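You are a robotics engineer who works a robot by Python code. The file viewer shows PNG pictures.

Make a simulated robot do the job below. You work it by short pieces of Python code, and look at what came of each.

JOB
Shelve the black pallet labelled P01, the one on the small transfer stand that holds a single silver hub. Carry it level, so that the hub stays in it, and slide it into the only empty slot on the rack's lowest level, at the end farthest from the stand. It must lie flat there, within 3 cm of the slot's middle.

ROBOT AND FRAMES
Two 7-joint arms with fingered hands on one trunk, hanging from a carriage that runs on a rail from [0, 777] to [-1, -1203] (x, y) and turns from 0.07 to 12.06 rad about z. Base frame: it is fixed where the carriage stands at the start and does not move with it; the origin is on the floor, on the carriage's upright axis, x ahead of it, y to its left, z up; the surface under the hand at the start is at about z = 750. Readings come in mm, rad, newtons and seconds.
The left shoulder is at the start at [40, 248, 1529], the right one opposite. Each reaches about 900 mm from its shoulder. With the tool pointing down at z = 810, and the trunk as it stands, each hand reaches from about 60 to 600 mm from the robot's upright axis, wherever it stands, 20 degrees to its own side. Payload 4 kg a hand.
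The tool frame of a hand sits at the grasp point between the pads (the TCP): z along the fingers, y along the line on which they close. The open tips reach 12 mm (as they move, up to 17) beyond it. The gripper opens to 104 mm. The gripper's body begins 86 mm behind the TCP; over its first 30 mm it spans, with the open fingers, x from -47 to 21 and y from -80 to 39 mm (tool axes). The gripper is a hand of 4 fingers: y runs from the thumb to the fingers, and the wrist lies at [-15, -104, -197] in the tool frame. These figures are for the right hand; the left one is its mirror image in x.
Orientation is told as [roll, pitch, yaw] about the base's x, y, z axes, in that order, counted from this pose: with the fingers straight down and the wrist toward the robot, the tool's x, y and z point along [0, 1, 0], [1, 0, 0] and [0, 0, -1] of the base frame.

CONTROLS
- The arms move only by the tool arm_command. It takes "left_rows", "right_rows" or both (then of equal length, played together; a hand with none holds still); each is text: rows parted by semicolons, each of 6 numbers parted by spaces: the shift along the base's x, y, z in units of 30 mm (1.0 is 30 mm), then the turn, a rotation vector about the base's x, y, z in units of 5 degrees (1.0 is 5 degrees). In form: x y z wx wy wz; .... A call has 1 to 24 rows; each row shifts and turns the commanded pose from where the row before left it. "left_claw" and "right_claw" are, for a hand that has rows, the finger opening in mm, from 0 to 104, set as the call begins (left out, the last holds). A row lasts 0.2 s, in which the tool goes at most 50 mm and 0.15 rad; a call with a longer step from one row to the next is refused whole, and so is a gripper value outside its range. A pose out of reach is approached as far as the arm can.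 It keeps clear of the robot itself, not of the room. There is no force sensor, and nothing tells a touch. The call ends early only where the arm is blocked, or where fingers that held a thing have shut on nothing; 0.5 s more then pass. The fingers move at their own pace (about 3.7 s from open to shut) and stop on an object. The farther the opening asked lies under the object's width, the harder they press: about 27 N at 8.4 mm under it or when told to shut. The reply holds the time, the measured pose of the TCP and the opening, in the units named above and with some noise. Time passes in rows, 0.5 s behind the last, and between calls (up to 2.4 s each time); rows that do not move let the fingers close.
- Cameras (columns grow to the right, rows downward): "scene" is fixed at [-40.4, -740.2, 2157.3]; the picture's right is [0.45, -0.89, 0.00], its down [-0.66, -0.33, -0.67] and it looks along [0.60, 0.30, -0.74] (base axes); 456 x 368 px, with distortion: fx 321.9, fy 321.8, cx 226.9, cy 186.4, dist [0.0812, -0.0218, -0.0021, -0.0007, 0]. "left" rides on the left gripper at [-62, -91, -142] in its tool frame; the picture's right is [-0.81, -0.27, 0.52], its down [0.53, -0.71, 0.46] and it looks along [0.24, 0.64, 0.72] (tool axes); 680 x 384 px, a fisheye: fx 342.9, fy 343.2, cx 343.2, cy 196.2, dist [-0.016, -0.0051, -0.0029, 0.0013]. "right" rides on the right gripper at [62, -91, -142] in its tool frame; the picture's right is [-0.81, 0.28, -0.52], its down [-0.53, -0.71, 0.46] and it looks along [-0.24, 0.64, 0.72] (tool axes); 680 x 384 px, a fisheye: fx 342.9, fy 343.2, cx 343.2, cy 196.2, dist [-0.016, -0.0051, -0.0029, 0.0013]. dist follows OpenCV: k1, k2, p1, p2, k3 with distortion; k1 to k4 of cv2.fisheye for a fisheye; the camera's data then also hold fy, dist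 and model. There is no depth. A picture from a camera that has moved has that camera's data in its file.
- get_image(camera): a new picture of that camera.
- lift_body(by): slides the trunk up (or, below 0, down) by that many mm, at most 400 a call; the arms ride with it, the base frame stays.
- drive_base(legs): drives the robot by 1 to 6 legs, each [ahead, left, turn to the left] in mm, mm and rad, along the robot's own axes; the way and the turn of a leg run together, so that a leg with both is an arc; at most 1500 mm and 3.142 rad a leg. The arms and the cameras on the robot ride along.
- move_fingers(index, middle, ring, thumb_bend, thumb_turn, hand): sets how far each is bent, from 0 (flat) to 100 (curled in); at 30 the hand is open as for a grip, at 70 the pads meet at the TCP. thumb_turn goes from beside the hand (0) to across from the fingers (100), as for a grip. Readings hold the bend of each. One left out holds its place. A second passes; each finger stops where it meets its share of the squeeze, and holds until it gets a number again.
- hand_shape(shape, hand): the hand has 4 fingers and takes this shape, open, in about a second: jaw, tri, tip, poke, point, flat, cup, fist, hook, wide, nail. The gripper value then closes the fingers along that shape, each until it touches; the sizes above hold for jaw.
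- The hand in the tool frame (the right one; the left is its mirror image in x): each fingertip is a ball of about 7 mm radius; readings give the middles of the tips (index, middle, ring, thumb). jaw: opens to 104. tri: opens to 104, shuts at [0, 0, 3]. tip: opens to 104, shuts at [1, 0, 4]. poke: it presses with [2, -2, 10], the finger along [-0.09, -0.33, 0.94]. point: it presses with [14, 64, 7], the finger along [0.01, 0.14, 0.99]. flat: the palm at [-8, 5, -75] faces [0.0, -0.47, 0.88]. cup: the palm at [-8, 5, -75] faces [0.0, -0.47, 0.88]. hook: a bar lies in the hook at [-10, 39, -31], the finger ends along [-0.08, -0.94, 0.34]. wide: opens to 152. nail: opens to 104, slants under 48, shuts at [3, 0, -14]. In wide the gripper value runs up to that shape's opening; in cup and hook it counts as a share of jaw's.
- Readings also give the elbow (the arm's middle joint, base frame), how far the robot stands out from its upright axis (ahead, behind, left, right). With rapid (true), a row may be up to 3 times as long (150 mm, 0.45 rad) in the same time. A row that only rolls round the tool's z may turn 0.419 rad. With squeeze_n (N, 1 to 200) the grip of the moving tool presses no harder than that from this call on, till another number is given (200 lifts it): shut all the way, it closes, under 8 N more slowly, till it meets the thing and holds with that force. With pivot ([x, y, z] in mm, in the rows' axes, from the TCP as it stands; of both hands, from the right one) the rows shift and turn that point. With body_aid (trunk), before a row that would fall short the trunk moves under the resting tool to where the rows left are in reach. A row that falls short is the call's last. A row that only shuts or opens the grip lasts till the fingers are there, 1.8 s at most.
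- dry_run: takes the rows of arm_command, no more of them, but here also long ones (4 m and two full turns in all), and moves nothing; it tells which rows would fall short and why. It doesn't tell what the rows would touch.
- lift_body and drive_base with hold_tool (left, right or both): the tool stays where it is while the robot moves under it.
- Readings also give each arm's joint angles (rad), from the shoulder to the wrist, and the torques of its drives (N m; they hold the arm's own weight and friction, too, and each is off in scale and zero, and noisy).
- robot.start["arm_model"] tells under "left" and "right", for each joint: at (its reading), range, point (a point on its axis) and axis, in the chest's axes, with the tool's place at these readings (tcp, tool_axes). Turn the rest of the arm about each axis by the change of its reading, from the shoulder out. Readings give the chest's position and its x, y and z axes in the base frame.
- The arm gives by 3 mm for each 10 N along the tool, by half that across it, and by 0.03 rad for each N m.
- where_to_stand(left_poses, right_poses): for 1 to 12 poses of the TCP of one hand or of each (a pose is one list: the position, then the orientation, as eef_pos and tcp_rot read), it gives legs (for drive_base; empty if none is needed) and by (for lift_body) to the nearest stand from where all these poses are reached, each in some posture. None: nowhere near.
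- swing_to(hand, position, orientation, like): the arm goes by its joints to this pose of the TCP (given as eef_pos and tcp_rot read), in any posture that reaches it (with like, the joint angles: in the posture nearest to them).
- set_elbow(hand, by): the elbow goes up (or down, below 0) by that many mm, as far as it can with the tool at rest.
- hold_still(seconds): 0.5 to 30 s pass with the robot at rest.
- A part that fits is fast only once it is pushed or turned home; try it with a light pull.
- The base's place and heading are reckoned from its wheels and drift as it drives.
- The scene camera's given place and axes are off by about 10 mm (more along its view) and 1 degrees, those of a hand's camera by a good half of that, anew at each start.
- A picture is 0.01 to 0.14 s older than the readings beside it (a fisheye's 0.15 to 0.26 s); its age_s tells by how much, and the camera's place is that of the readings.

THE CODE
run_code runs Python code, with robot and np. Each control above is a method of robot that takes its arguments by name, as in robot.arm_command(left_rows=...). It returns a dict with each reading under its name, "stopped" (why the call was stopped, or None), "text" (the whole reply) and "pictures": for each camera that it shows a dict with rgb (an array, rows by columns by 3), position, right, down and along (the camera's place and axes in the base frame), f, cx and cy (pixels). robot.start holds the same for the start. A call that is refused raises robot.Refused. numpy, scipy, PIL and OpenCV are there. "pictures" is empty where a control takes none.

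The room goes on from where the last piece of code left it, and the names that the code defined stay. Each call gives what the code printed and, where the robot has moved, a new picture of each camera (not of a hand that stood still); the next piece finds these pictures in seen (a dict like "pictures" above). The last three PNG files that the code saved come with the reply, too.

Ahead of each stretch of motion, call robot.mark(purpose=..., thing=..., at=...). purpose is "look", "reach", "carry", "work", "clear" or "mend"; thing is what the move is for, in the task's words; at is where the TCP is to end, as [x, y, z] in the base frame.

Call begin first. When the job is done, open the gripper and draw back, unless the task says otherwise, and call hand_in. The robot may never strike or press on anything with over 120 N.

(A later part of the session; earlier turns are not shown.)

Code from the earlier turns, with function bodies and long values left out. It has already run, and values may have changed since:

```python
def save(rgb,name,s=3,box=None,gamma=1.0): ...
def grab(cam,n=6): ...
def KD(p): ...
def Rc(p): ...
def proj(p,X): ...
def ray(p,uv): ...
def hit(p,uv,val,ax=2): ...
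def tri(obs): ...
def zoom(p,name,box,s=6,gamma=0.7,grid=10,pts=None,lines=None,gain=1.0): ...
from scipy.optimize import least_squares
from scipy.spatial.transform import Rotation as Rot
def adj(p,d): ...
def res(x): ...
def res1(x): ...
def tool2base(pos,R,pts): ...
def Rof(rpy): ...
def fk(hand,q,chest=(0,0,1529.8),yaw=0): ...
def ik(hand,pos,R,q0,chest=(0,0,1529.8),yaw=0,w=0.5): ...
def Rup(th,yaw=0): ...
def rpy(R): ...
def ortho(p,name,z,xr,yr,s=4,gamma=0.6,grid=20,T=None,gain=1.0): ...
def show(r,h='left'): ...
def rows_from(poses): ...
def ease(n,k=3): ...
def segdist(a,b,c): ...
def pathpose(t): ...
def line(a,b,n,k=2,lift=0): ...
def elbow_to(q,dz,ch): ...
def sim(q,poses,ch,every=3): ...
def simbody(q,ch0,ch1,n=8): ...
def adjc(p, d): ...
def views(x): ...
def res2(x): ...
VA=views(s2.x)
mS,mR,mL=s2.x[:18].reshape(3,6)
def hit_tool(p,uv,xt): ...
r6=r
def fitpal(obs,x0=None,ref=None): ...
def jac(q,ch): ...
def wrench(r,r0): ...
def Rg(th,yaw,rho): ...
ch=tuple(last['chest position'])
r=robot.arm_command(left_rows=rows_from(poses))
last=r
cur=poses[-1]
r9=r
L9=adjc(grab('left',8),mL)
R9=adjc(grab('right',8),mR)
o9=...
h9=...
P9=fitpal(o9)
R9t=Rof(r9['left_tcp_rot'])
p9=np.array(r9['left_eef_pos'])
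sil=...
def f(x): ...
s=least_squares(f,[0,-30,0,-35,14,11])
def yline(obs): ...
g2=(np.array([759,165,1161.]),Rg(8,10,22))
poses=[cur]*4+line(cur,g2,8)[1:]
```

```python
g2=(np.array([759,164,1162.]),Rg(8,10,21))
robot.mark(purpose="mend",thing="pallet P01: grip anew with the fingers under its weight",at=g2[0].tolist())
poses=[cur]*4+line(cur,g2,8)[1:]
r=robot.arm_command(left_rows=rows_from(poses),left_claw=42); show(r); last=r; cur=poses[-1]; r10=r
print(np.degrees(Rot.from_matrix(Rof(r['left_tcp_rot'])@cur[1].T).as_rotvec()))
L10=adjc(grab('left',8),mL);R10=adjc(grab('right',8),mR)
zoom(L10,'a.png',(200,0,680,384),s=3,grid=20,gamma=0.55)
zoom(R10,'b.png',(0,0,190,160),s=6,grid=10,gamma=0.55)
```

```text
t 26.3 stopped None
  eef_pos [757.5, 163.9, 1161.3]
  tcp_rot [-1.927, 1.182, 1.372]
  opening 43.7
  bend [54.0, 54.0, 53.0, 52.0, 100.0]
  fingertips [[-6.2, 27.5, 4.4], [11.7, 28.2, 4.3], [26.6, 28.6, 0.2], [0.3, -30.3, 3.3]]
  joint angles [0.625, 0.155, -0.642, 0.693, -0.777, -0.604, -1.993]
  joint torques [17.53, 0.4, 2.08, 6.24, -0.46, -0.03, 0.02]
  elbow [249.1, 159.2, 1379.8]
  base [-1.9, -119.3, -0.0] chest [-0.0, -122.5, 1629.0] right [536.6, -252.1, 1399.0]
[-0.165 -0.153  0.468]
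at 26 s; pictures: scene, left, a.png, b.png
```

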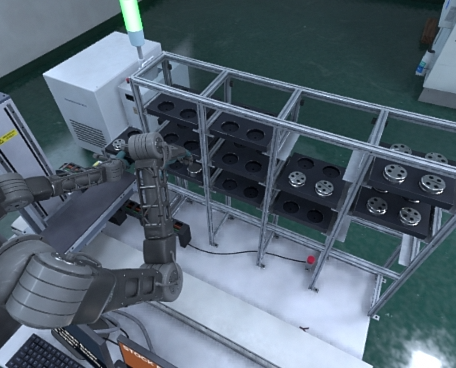

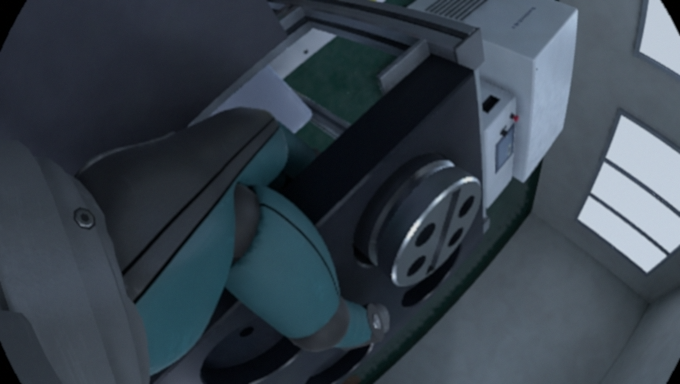

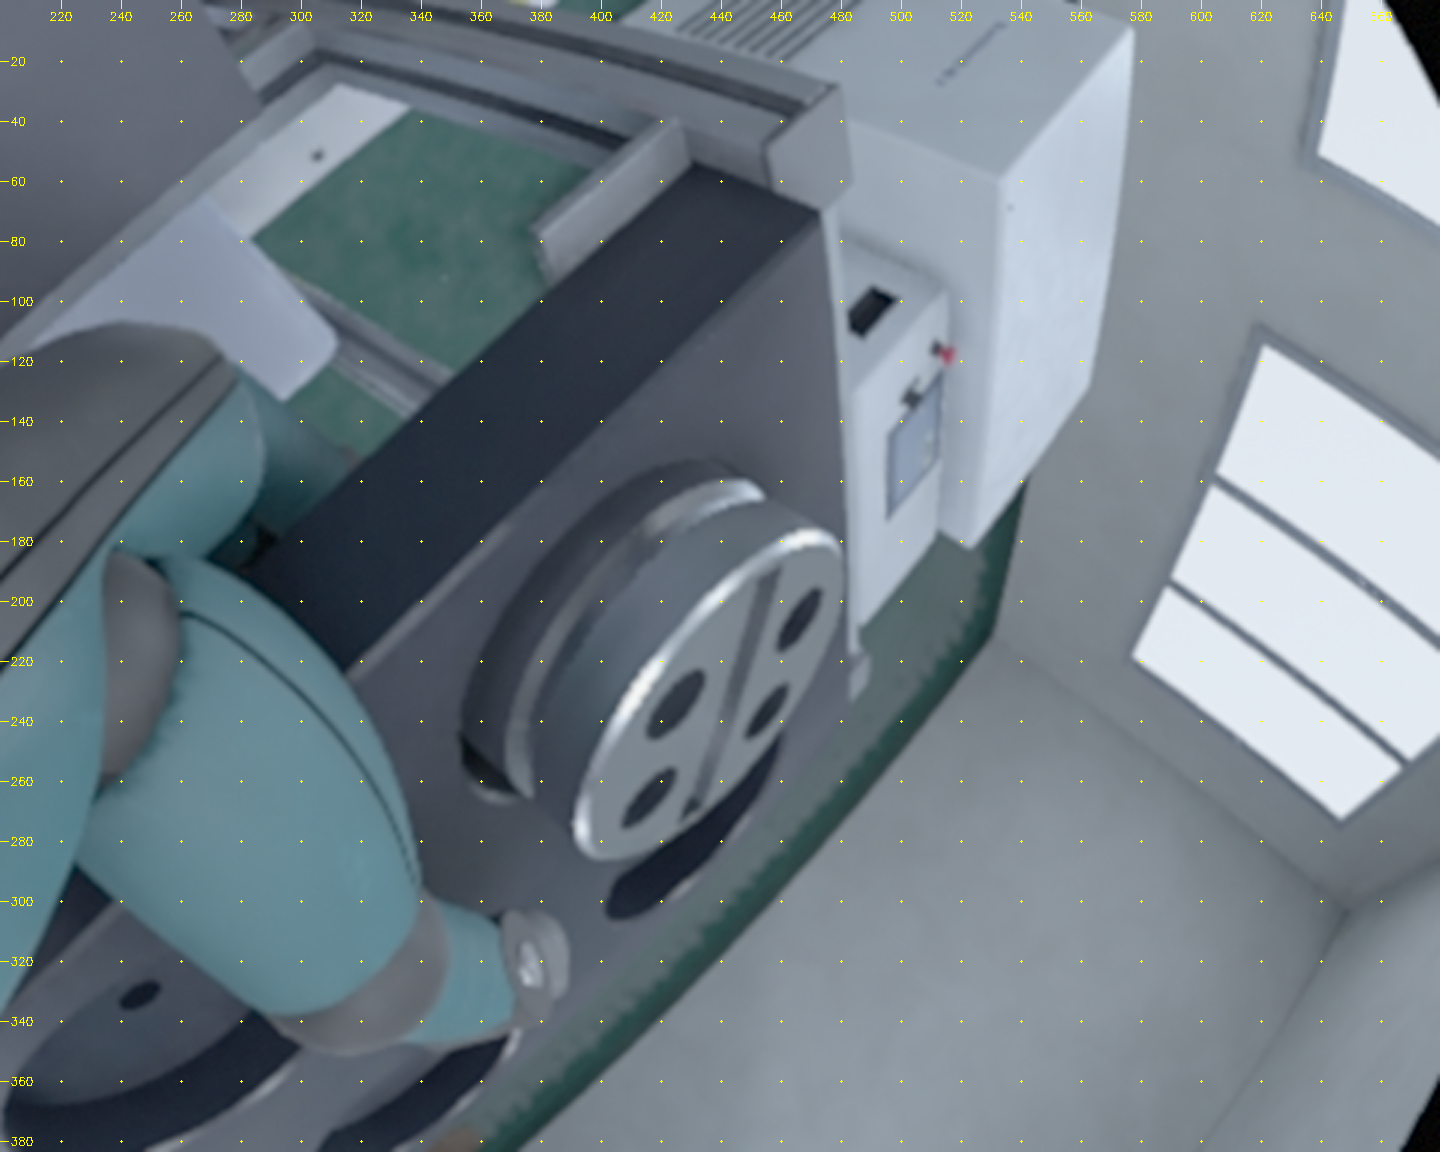

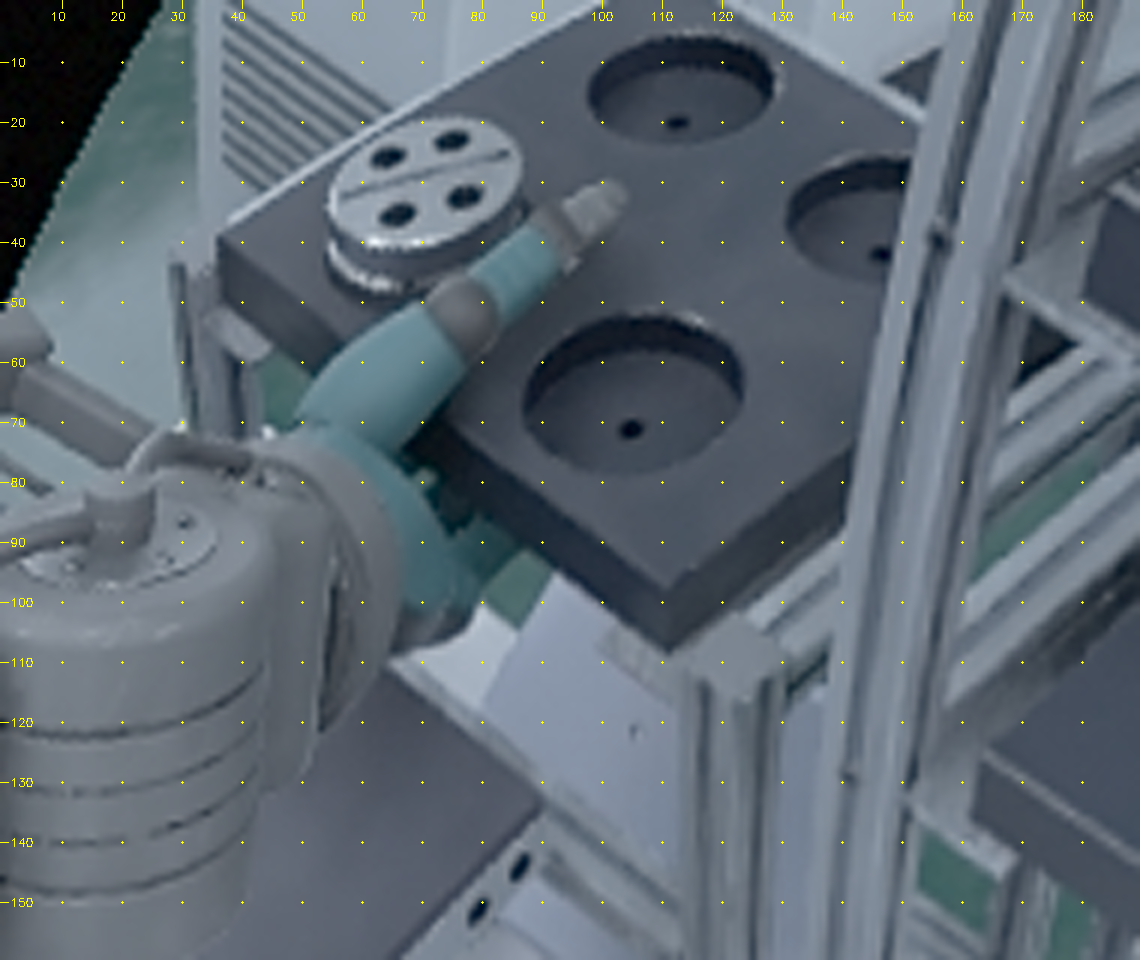

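```python
hl=[(425,234.5),(416,265.5),(466,206),(455.5,237)]; hr=[(66,35.3),(77,32.3),(64.2,25.7),(75.1,23)]
print([tri([(L10,a),(R10,b)]) for a,b in zip(hl,hr)])
hc=np.mean([hit(L10,u,1194.5) for u in hl],0); print(hc)
print('nrhole',tri([(L10,(246,331.5)),(R10,(104.8,71.1))]),'TL',tri([(L10,(473.5,69.5)),(R10,(36.3,39))]),'BL',tri([(L10,(431,53.5)),(R10,(36.3,50))]))
p10=np.array(r10['left_eef_pos']); R10t=Rof(r10['left_tcp_rot'])
for pt in [(-13,-38,-20.6),(-13,-28,-20),(-13,-21,-20),(-11,-30,-30)]:
    X=tool2base(p10,R10t,pt); print(X.round(1),proj(L10,X).round(),'gap',(np.linalg.norm((X-hc)[:2])-28).round(1))
```

```text
[(array([ 720.9,  194.4, 1192.4]), [array([-2.8, -0.4]), array([-0.1, -0.7])]), (array([ 737.5,  185.1, 1192.8]), [array([-2.3, -0.3]), array([-0.1, -0.6])]), (array([ 733.6,  218.5, 1192.6]), [array([-2.4, -0. ]), array([-0.2, -0.6])]), (array([ 750.6,  209. , 1192.8]), [array([-2.5, -0.1]), array([-0.2, -0.7])])]
[ 733.111  201.76  1194.5  ]
nrhole (array([ 735.1,  105.8, 1158.9]), [array([-1.1, -0.5]), array([ 0.1, -0.4])]) TL (array([ 698.8,  260.3, 1168. ]), [array([-3.4,  0.4]), array([-0.3, -0.8])]) BL (array([ 696.9,  258.7, 1145.9]), [array([-1.9, -0.3]), array([-0.1, -0.5])])
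[ 732.2  159.  1198.4] [[376. 315.]] gap 14.7
[ 733.5  162.8 1189.2] [[369. 294.]] gap 10.9
[ 734.1  165.4 1182.7] [[364. 280.]] gap 8.4
[ 723.9  158.9 1189. ] [[355. 295.]] gap 15.8
at 26 s; pictures: none, as the robot has not moved
```

```python
g3=(cur[0]+[0,3,-0.5],cur[1])
poses=line(cur,g3,2,0)+[g3]*7
r=robot.arm_command(left_rows=rows_from(poses),left_claw=0); show(r); last=r; cur=g3; r11=r
if r['stopped'] is None and 8<r['left_opening']<28:
    robot.mark(purpose="carry",thing="pallet P01 with its hub, to the empty lowest slot",at=[756,-900,1185])
    poses=line(cur,(cur[0]+[-3,-2,18],cur[1]),6)
    r=robot.arm_command(left_rows=rows_from(poses)); show(r); last=r; cur=poses[-1]; r12=r
    wrench(r12,r10)
L12=adjc(grab('left',8),mL);R12=adjc(grab('right',8),mR)
zoom(L12,'a.png',(200,0,680,384),s=3,grid=20,gamma=0.55)
zoom(R12,'b.png',(0,0,190,160),s=6,grid=10,gamma=0.55)
```

```text
t 28.1 stopped None
  eef_pos [759.6, 167.6, 1162.2]
  tcp_rot [-1.925, 1.184, 1.372]
  opening 21.1
  bend [60.0, 65.0, 66.0, 60.0, 100.0]
  fingertips [[-5.2, 20.0, 3.3], [11.1, 14.0, 2.5], [26.7, 13.4, 0.7], [-1.8, -17.1, 1.9]]
  joint angles [0.63, 0.157, -0.641, 0.684, -0.775, -0.595, -1.993]
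  joint torques [16.14, 0.52, 1.87, 4.62, -0.25, -0.22, -0.01]
  elbow [251.4, 160.2, 1382.4]
  base [-1.9, -119.3, -0.0] chest [0.1, -122.5, 1629.0] right [536.7, -252.2, 1399.1]
t 30.5 stopped None
  eef_pos [756.5, 163.5, 1180.3]
  tcp_rot [-1.911, 1.175, 1.379]
  opening 19.9
  bend [59.0, 62.0, 66.0, 62.0, 100.0]
  fingertips [[-5.7, 21.0, 4.8], [10.7, 17.5, 3.2], [27.3, 12.5, -0.9], [1.9, -16.1, 2.3]]
  joint angles [0.592, 0.195, -0.628, 0.819, -0.688, -0.649, -2.108]
  joint torques [25.91, 0.53, 3.73, 10.92, -1.95, 0.43, 0.12]
  elbow [239.9, 174.8, 1375.4]
  base [-1.9, -119.3, -0.0] chest [-1.7, -121.0, 1629.8] right [535.4, -252.1, 1400.1]
on hand F,M [-2.65  0.05 -9.81 -0.04  0.37 -0.14] res [ 0.2   0.19 -0.2   0.    0.02 -0.01  0.01]
at 30 s; pictures: scene, left, a.png, b.png
```

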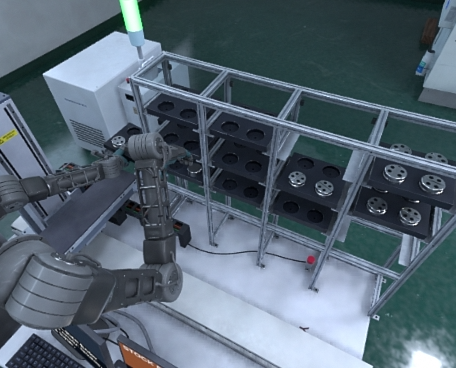

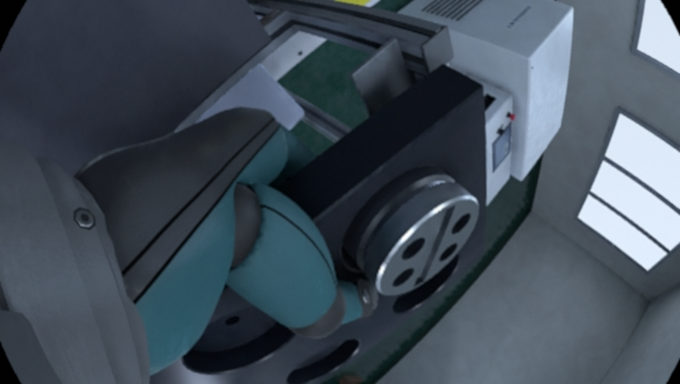

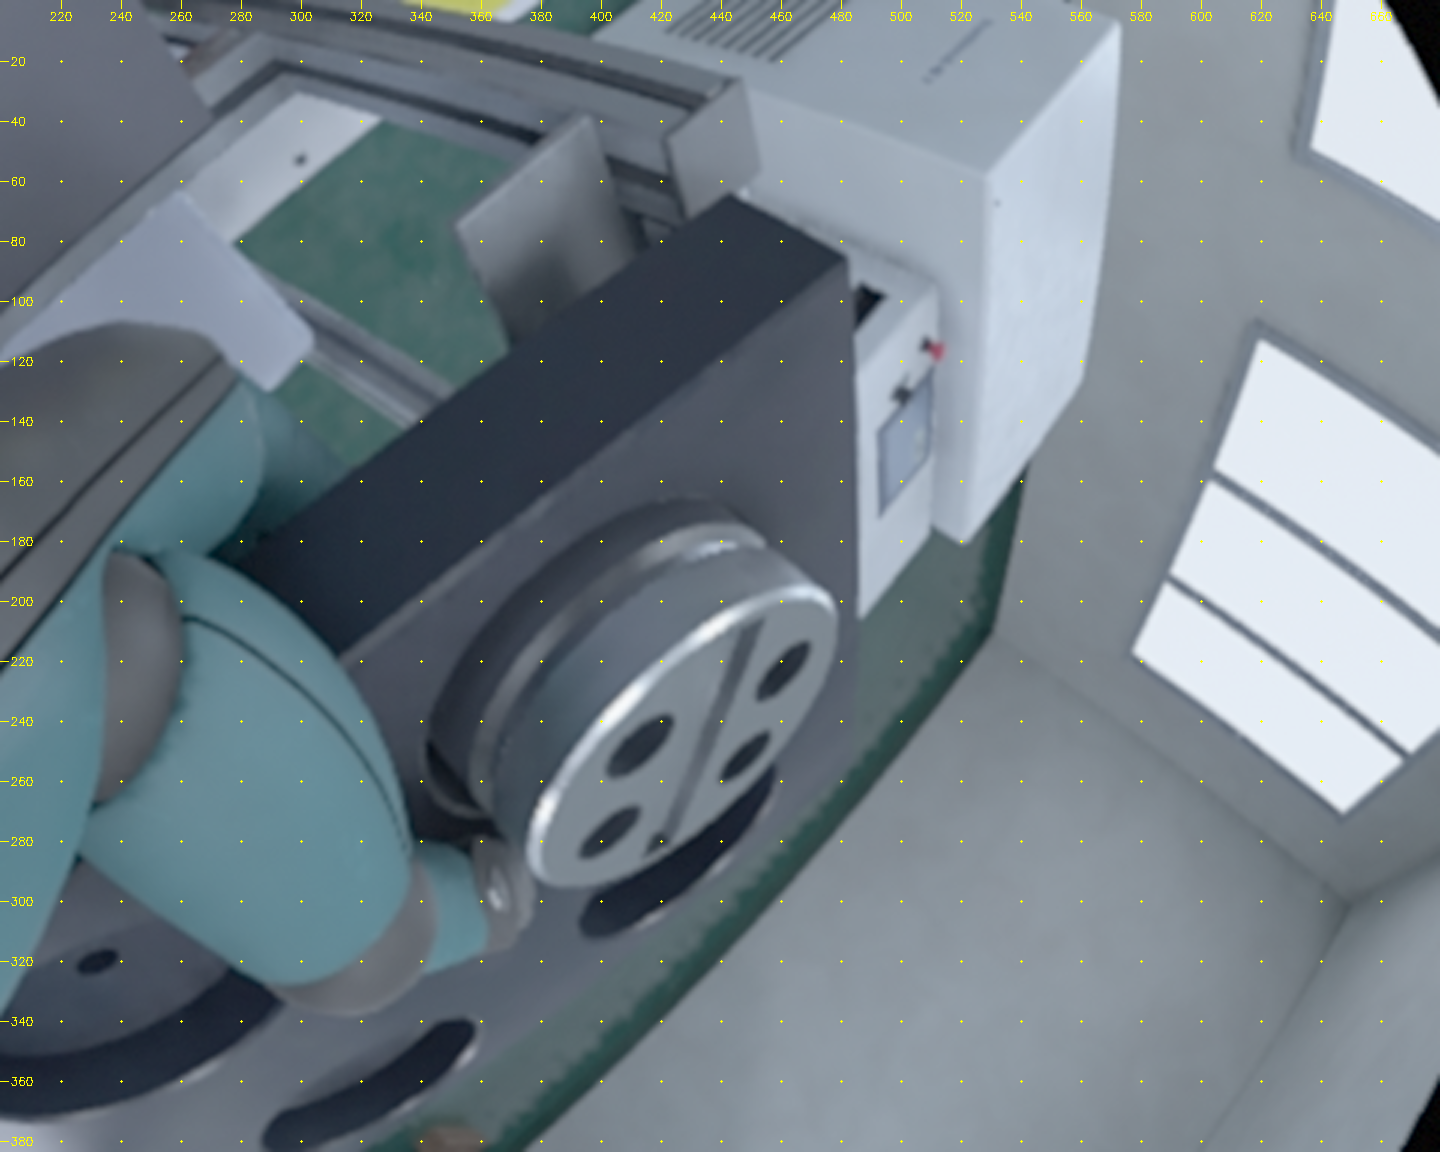

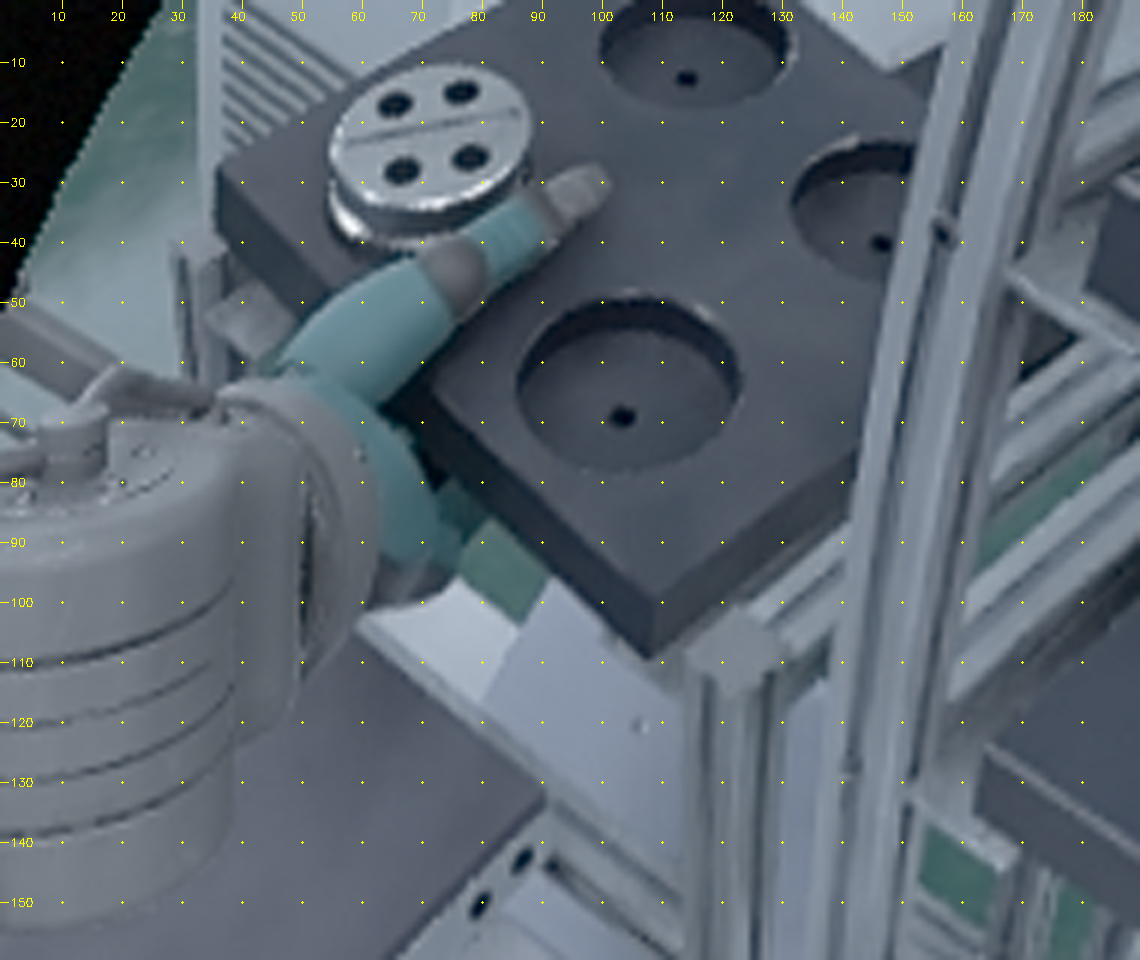

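```python
o12=[(R12,'palTL',(36,28)),(R12,'palBL',(36,38)),(R12,'palTR',(108,98.5)),(R12,'palBR',(107.8,109.7)),(R12,'nrhole',(103.5,69)),(R12,'flhole',(114.2,12.8)),(R12,'frhole',(146.7,40.3)),(L12,'palTL',(482,86)),(L12,'palBL',(443,64.5)),(L12,'nrhole',(232,320)),
(R12,'hubN',(66.7,28.2)),(R12,'hubR',(78,26)),(R12,'hubL',(65.5,17)),(R12,'hubF',(76.7,14.9)),(L12,'hubN',(413.3,248)),(L12,'hubR',(403,277)),(L12,'hubL',(460.7,223)),(L12,'hubF',(448.3,252.3))]
P12=fitpal(o12); fitpal([o_ for o_ in o12 if o_[0] is R12]); fitpal([o_ for o_ in o12 if o_[0] is L12])
o10=[(L10,n,u) for n,u in zip(['hubN','hubR','hubL','hubF','nrhole','palTL','palBL'],hl+[(246,331.5),(473.5,69.5),(431,53.5)])]
print('before'); fitpal(o10); fitpal([(R10,n,u) for n,u in zip(['hubN','hubR','hubL','hubF','nrhole','palTL','palTR','flhole','frhole'],hr+[(104.8,71.1),(36.3,39),(111,97.7),(112.7,20),(146.8,41.8)])])
tips=tool2base(r12['left_eef_pos'],Rof(r12['left_tcp_rot']),r12['left_fingertips'])
print('tips in pallet frame',((tips-P12[0])@P12[1]).round(1).tolist())
J=jac(r12['left_joint angles'],r12['chest position']); print(J.round(2)); print(np.array(r12['left_joint torques'])-r10['left_joint torques'])
```

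```text
centre [ 778.5  150.7 1161.1] rot deg [ 6.6  0.2 -1.6] res 4.8
 bottom corners NL NR FL FR [[694.0, 255.0, 1173.0], [688.0, 52.0, 1150.0], [869.0, 250.0, 1172.0], [864.0, 47.0, 1149.0]]
centre [ 775.5  145.9 1164. ] rot deg [ 5.5  0.2 -1.8] res 2.2
 bottom corners NL NR FL FR [[691.0, 250.0, 1174.0], [684.0, 47.0, 1155.0], [867.0, 245.0, 1173.0], [860.0, 42.0, 1154.0]]
centre [ 778.3  150.6 1164.3] rot deg [ 5.4 -0.4 -3.1] res 0.8
 bottom corners NL NR FL FR [[696.0, 257.0, 1174.0], [685.0, 54.0, 1154.0], [872.0, 247.0, 1174.0], [861.0, 44.0, 1155.0]]
before
centre [ 780.7  153.7 1151.2] rot deg [-1.5  0.2 -1.2] res 1.2
 bottom corners NL NR FL FR [[695.0, 257.0, 1149.0], [691.0, 54.0, 1154.0], [871.0, 254.0, 1148.0], [867.0, 50.0, 1154.0]]
centre [ 778.1  146.  1155. ] rot deg [-0.6  0.2 -0.3] res 0.6
 bottom corners NL NR FL FR [[691.0, 248.0, 1154.0], [690.0, 44.0, 1156.0], [867.0, 247.0, 1154.0], [866.0, 44.0, 1156.0]]
tips in pallet frame [[-17.5, 26.2, -0.6], [-16.1, 9.4, -1.6], [-17.4, -8.4, -1.5], [-20.9, 8.4, 32.8]]
[[ 0.45 -0.02  0.06  0.15 -0.04  0.09 -0.01]
 [ 0.    0.77  0.34 -0.31 -0.   -0.2   0.04]
 [ 0.72  0.03  0.12  0.41 -0.13  0.03  0.  ]
 [ 0.    0.83 -0.55 -0.4  -0.91 -0.37 -0.83]
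 [-1.   -0.   -0.19 -0.79  0.29 -0.27 -0.32]
 [ 0.    0.56  0.81 -0.46  0.3  -0.89  0.45]]
[ 8.38  0.13  1.65  4.68 -1.49  0.46  0.1 ]
at 30 s; pictures: none, as the robot has not moved
```

```python
r=robot.move_fingers(hand='left',index=63,middle=68,ring=73,thumb_bend=66); show(r); last=r; r13=r
wrench(r13,r10); print(np.array(r13['left_joint torques'])-r10['left_joint torques'])
L13=adjc(grab('left',8),mL);R13=adjc(grab('right',8),mR)
zoom(L13,'a.png',(200,0,680,384),s=3,grid=20,gamma=0.55)
zoom(R13,'b.png',(0,0,190,160),s=6,grid=10,gamma=0.55)
```

```text
t 31.6 stopped None
  eef_pos [756.2, 163.8, 1179.8]
  tcp_rot [-1.906, 1.174, 1.387]
  opening 23.9
  bend [56.0, 59.0, 68.0, 66.0, 100.0]
  fingertips [[-5.4, 22.8, 5.6], [12.2, 17.3, 8.1], [28.2, 11.1, -1.0], [-1.0, -15.6, 4.3]]
  joint angles [0.592, 0.195, -0.628, 0.819, -0.684, -0.651, -2.112]
  joint torques [26.38, 0.86, 3.89, 11.75, -2.16, 0.51, 0.26]
  elbow [239.9, 174.8, 1375.4]
  base [-1.9, -119.3, -0.0] chest [-1.7, -121.0, 1629.8] right [535.3, -252.1, 1400.0]
on hand F,M [  1.69  -0.65 -12.87   0.16   0.58   0.28] res [ 0.2   0.19 -0.19  0.    0.02 -0.01  0.01]
[ 8.85  0.46  1.81  5.51 -1.7   0.54  0.24]
at 32 s; pictures: scene, left, a.png, b.png
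```

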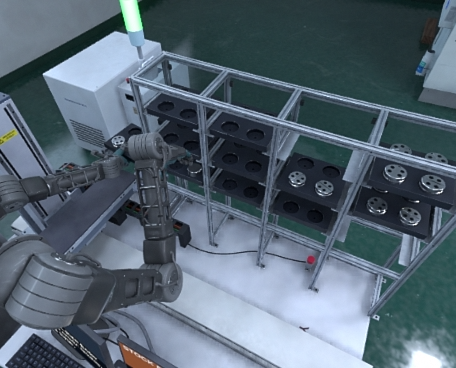

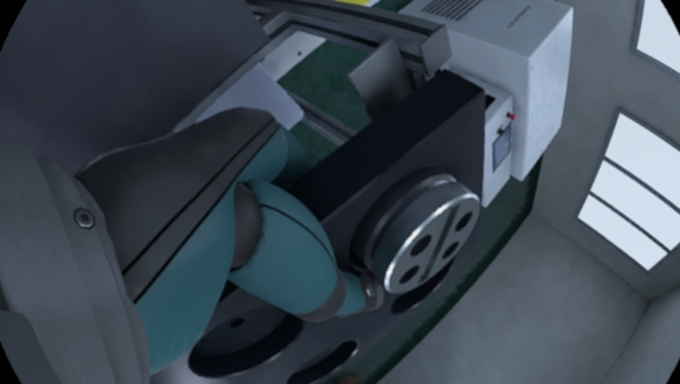

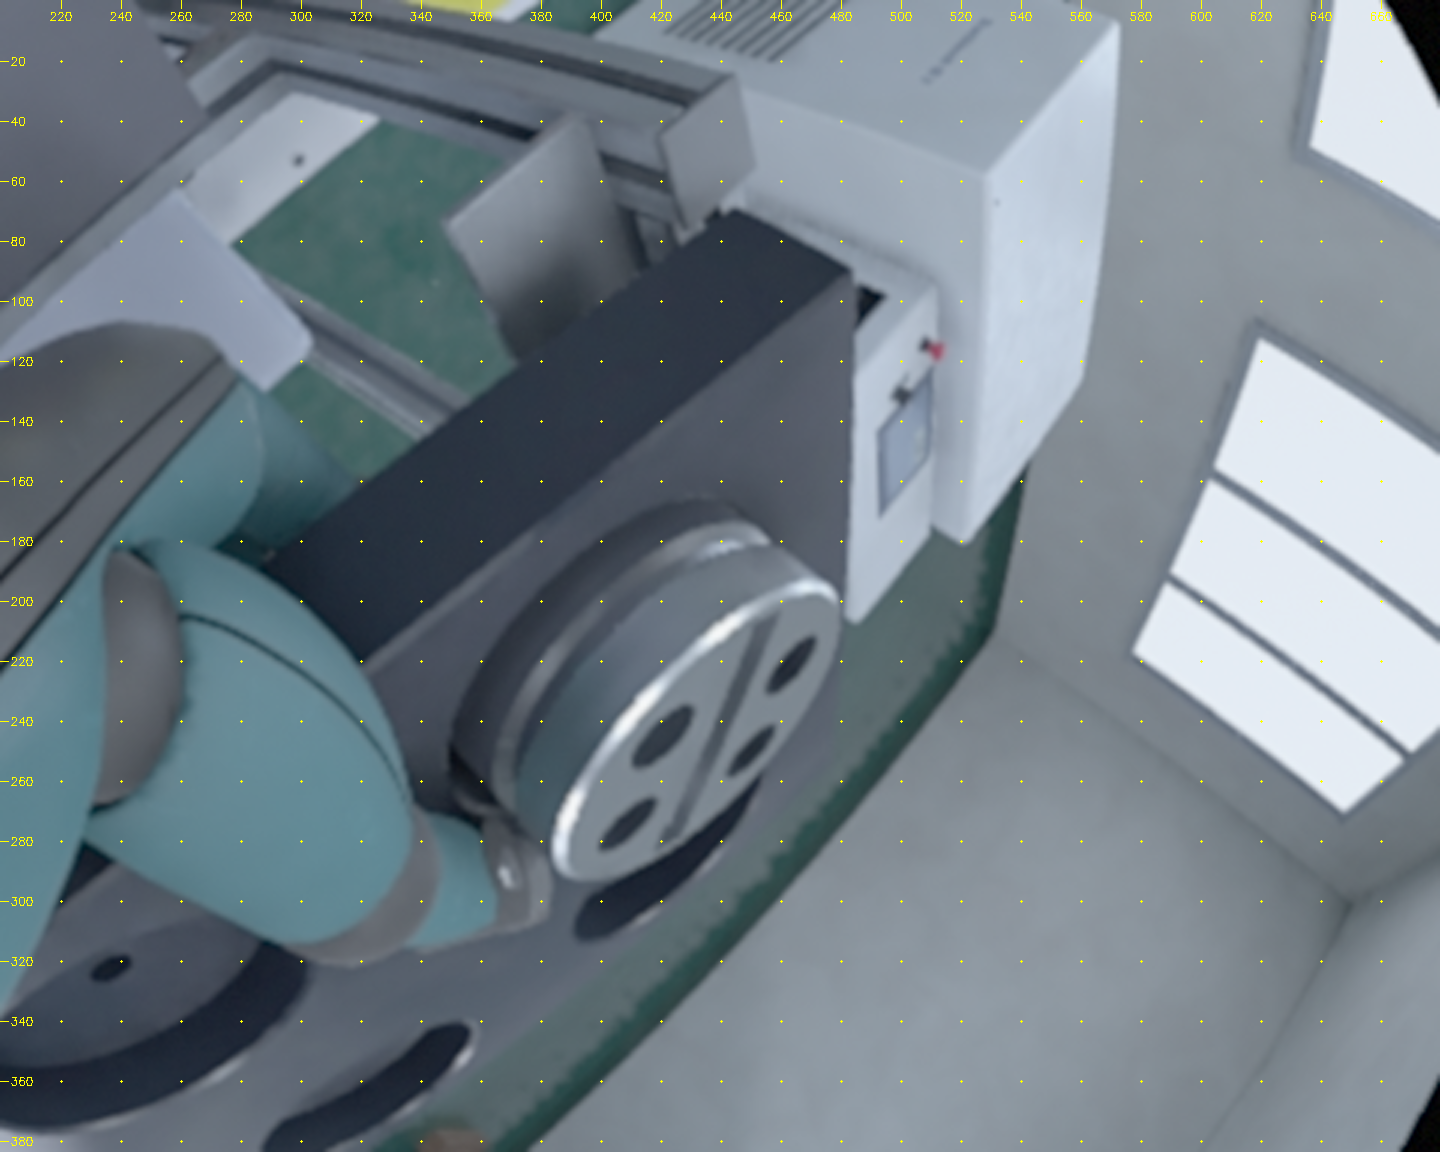

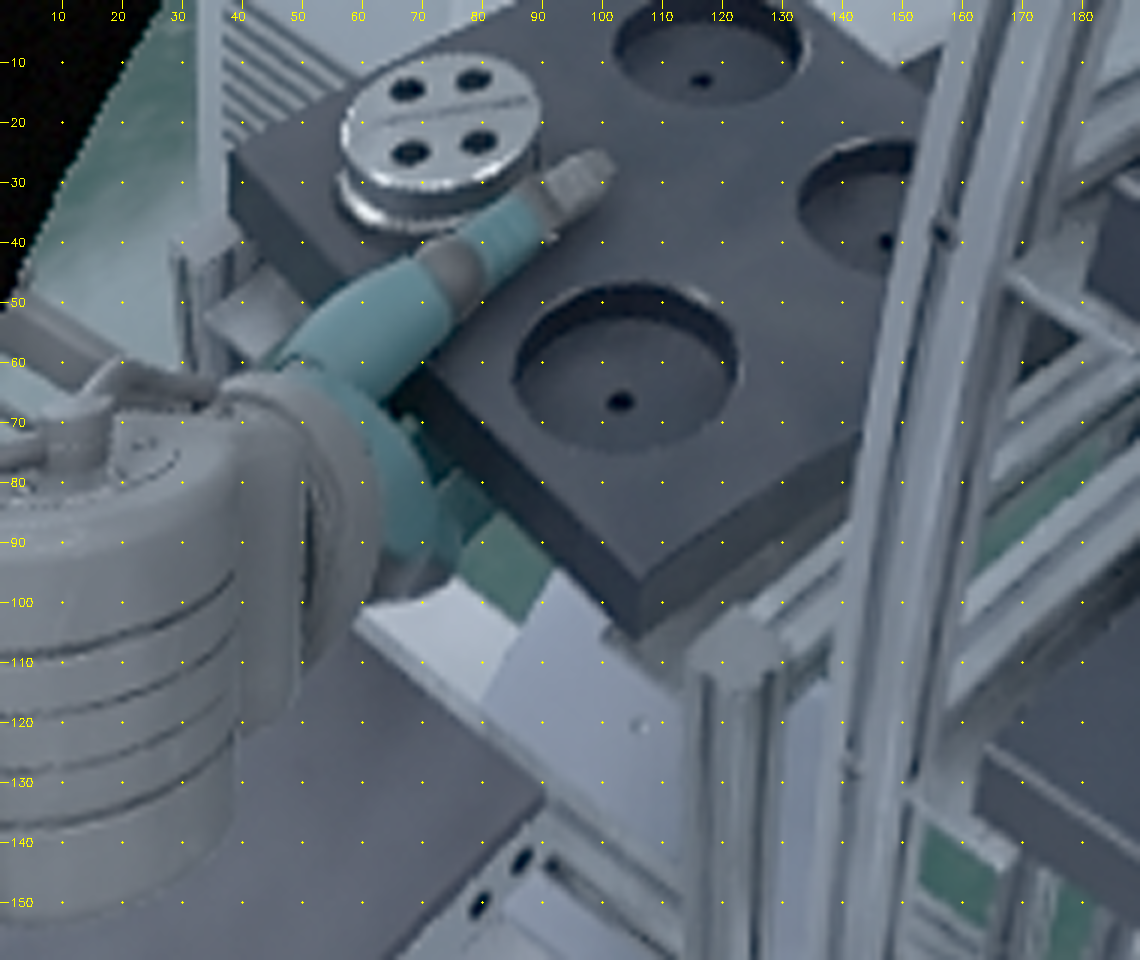

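```python
o13=[(R13,'palTL',(38,25)),(R13,'palBL',(38.2,35.5)),(R13,'palTR',(106,95)),(R13,'palBR',(106,106.3)),(R13,'nrhole',(103.2,66.5)),(R13,'flhole',(116.7,13)),(R13,'frhole',(147.7,40)),(L13,'palTL',(484,90.5)),(L13,'palBL',(444,69)),(L13,'nrhole',(236.7,322.3)),
(R13,'hubN',(68.1,25.2)),(R13,'hubR',(79.6,23.4)),(R13,'hubL',(67.6,14.6)),(R13,'hubF',(78.8,12.9)),(L13,'hubN',(420.5,245)),(L13,'hubR',(409.3,274.3)),(L13,'hubL',(463.5,221.3)),(L13,'hubF',(450,249.7))]
P13=fitpal(o13); fitpal([o_ for o_ in o13 if o_[0] is R13]); P13L=fitpal([o_ for o_ in o13 if o_[0] is L13])
tips=tool2base(r13['left_eef_pos'],Rof(r13['left_tcp_rot']),r13['left_fingertips'])
print('tips in pallet frame',((tips-P13L[0])@P13L[1]).round(1).tolist())
zoom(L13,'a.png',(140,140,420,384),s=4,grid=20,gamma=0.5)
S13=adjc(grab('scene',8),mS); zoom(S13,'b.png',(60,110,170,200),s=10)
```

```text
centre [ 781.8  151.4 1160.7] rot deg [ 5.   1.2 -3.7] res 5.0
 bottom corners NL NR FL FR [[701.0, 258.0, 1172.0], [687.0, 56.0, 1154.0], [876.0, 247.0, 1167.0], [863.0, 44.0, 1150.0]]
centre [ 778.2  145.9 1164.2] rot deg [ 4.   1.4 -3.9] res 2.1
 bottom corners NL NR FL FR [[697.0, 253.0, 1174.0], [683.0, 50.0, 1160.0], [873.0, 241.0, 1169.0], [859.0, 38.0, 1155.0]]
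centre [ 780.   151.  1164.4] rot deg [ 3.4  1.3 -5.3] res 1.5
 bottom corners NL NR FL FR [[702.0, 260.0, 1173.0], [683.0, 58.0, 1161.0], [877.0, 244.0, 1168.0], [858.0, 42.0, 1156.0]]
tips in pallet frame [[-19.9, 25.2, -4.9], [-13.3, 7.8, -4.7], [-18.3, -11.0, -5.0], [-22.3, 8.1, 29.8]]
at 32 s; pictures: a.png, b.png
```

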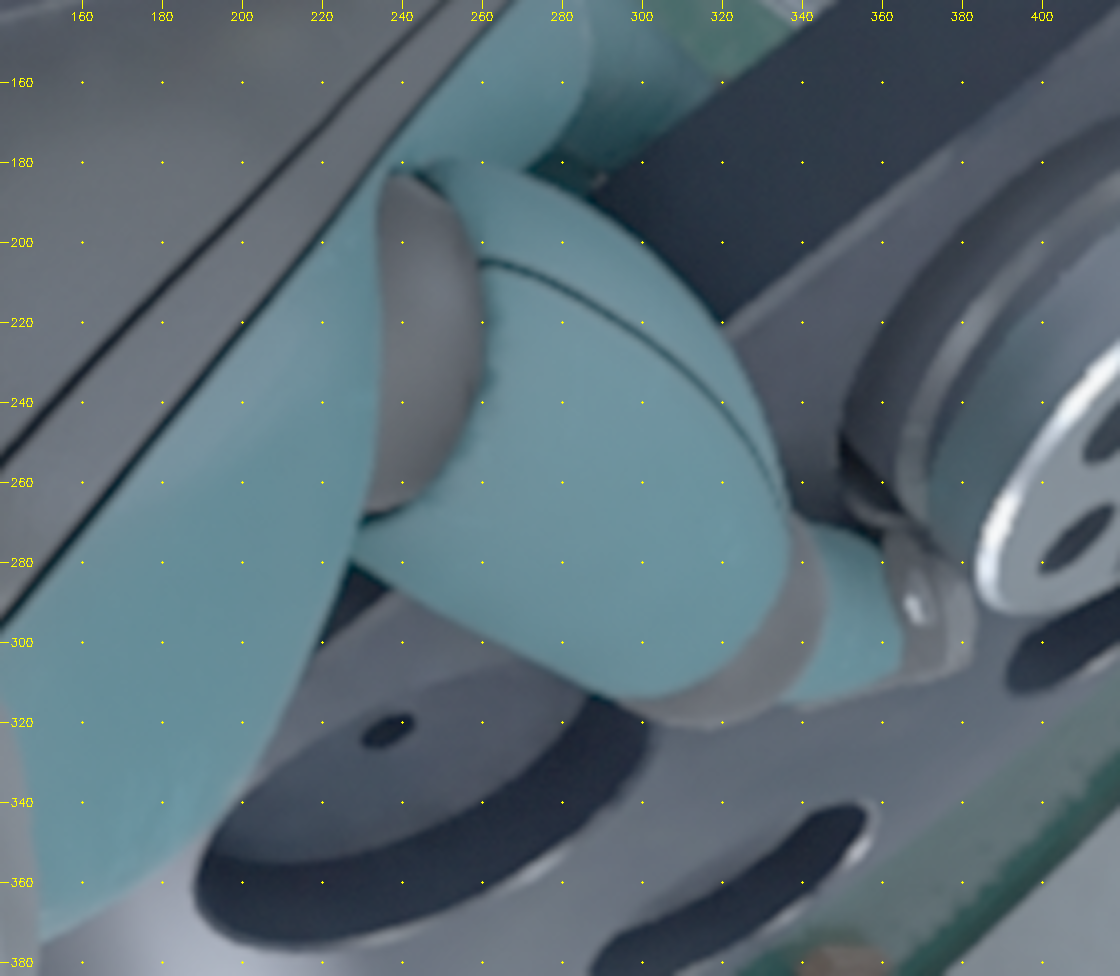

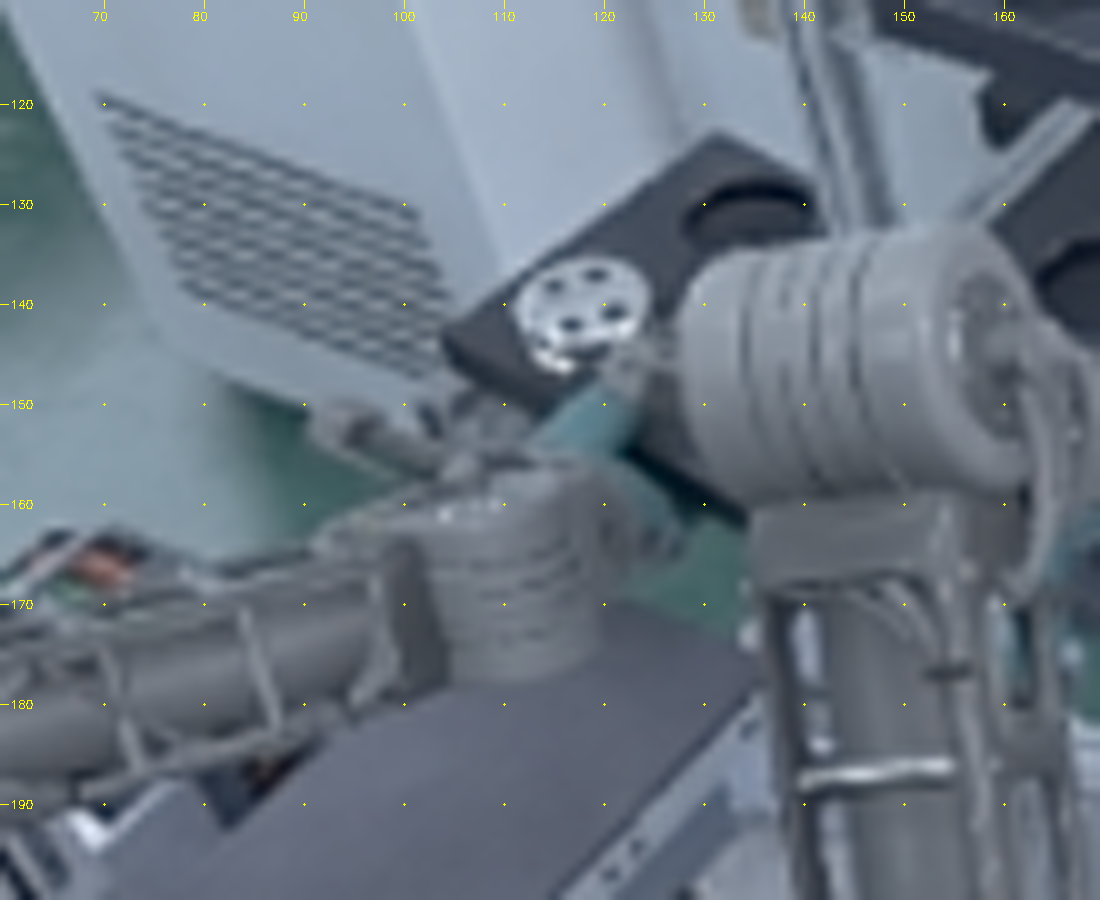

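```python
def turn(R,deg): return Rot.from_rotvec(np.radians(deg)).as_matrix()@R
poses=line(cur,(cur[0]+[-8,-2,26],turn(cur[1],[-5.5,-2,3.5])),8)
r=robot.arm_command(left_rows=rows_from(poses)); show(r); last=r; cur=poses[-1]; r14=r
print(np.array(r14['left_joint torques'])-r10['left_joint torques'])
L14=adjc(grab('left',8),mL);R14=adjc(grab('right',8),mR)
zoom(L14,'a.png',(200,0,680,384),s=3,grid=20,gamma=0.55)
zoom(R14,'b.png',(0,0,190,160),s=6,grid=10,gamma=0.55)
```

```text
t 33.6 stopped None
  eef_pos [748.4, 162.3, 1205.3]
  tcp_rot [-2.082, 1.266, 1.277]
  opening 23.9
  bend [56.0, 59.0, 68.0, 66.0, 100.0]
  fingertips [[-5.4, 22.8, 5.6], [12.2, 17.3, 8.1], [28.2, 11.1, -1.0], [-2.0, -14.8, 4.2]]
  joint angles [0.541, 0.216, -0.585, 0.981, -0.613, -0.73, -2.117]
  joint torques [25.31, 1.42, 4.32, 12.28, -2.18, 0.76, 0.11]
  elbow [224.7, 182.9, 1369.1]
  base [-1.9, -119.3, -0.0] chest [-1.7, -121.0, 1629.8] right [535.3, -252.1, 1399.9]
[ 7.78  1.02  2.24  6.04 -1.72  0.79  0.09]
at 34 s; pictures: scene, left, a.png, b.png
```

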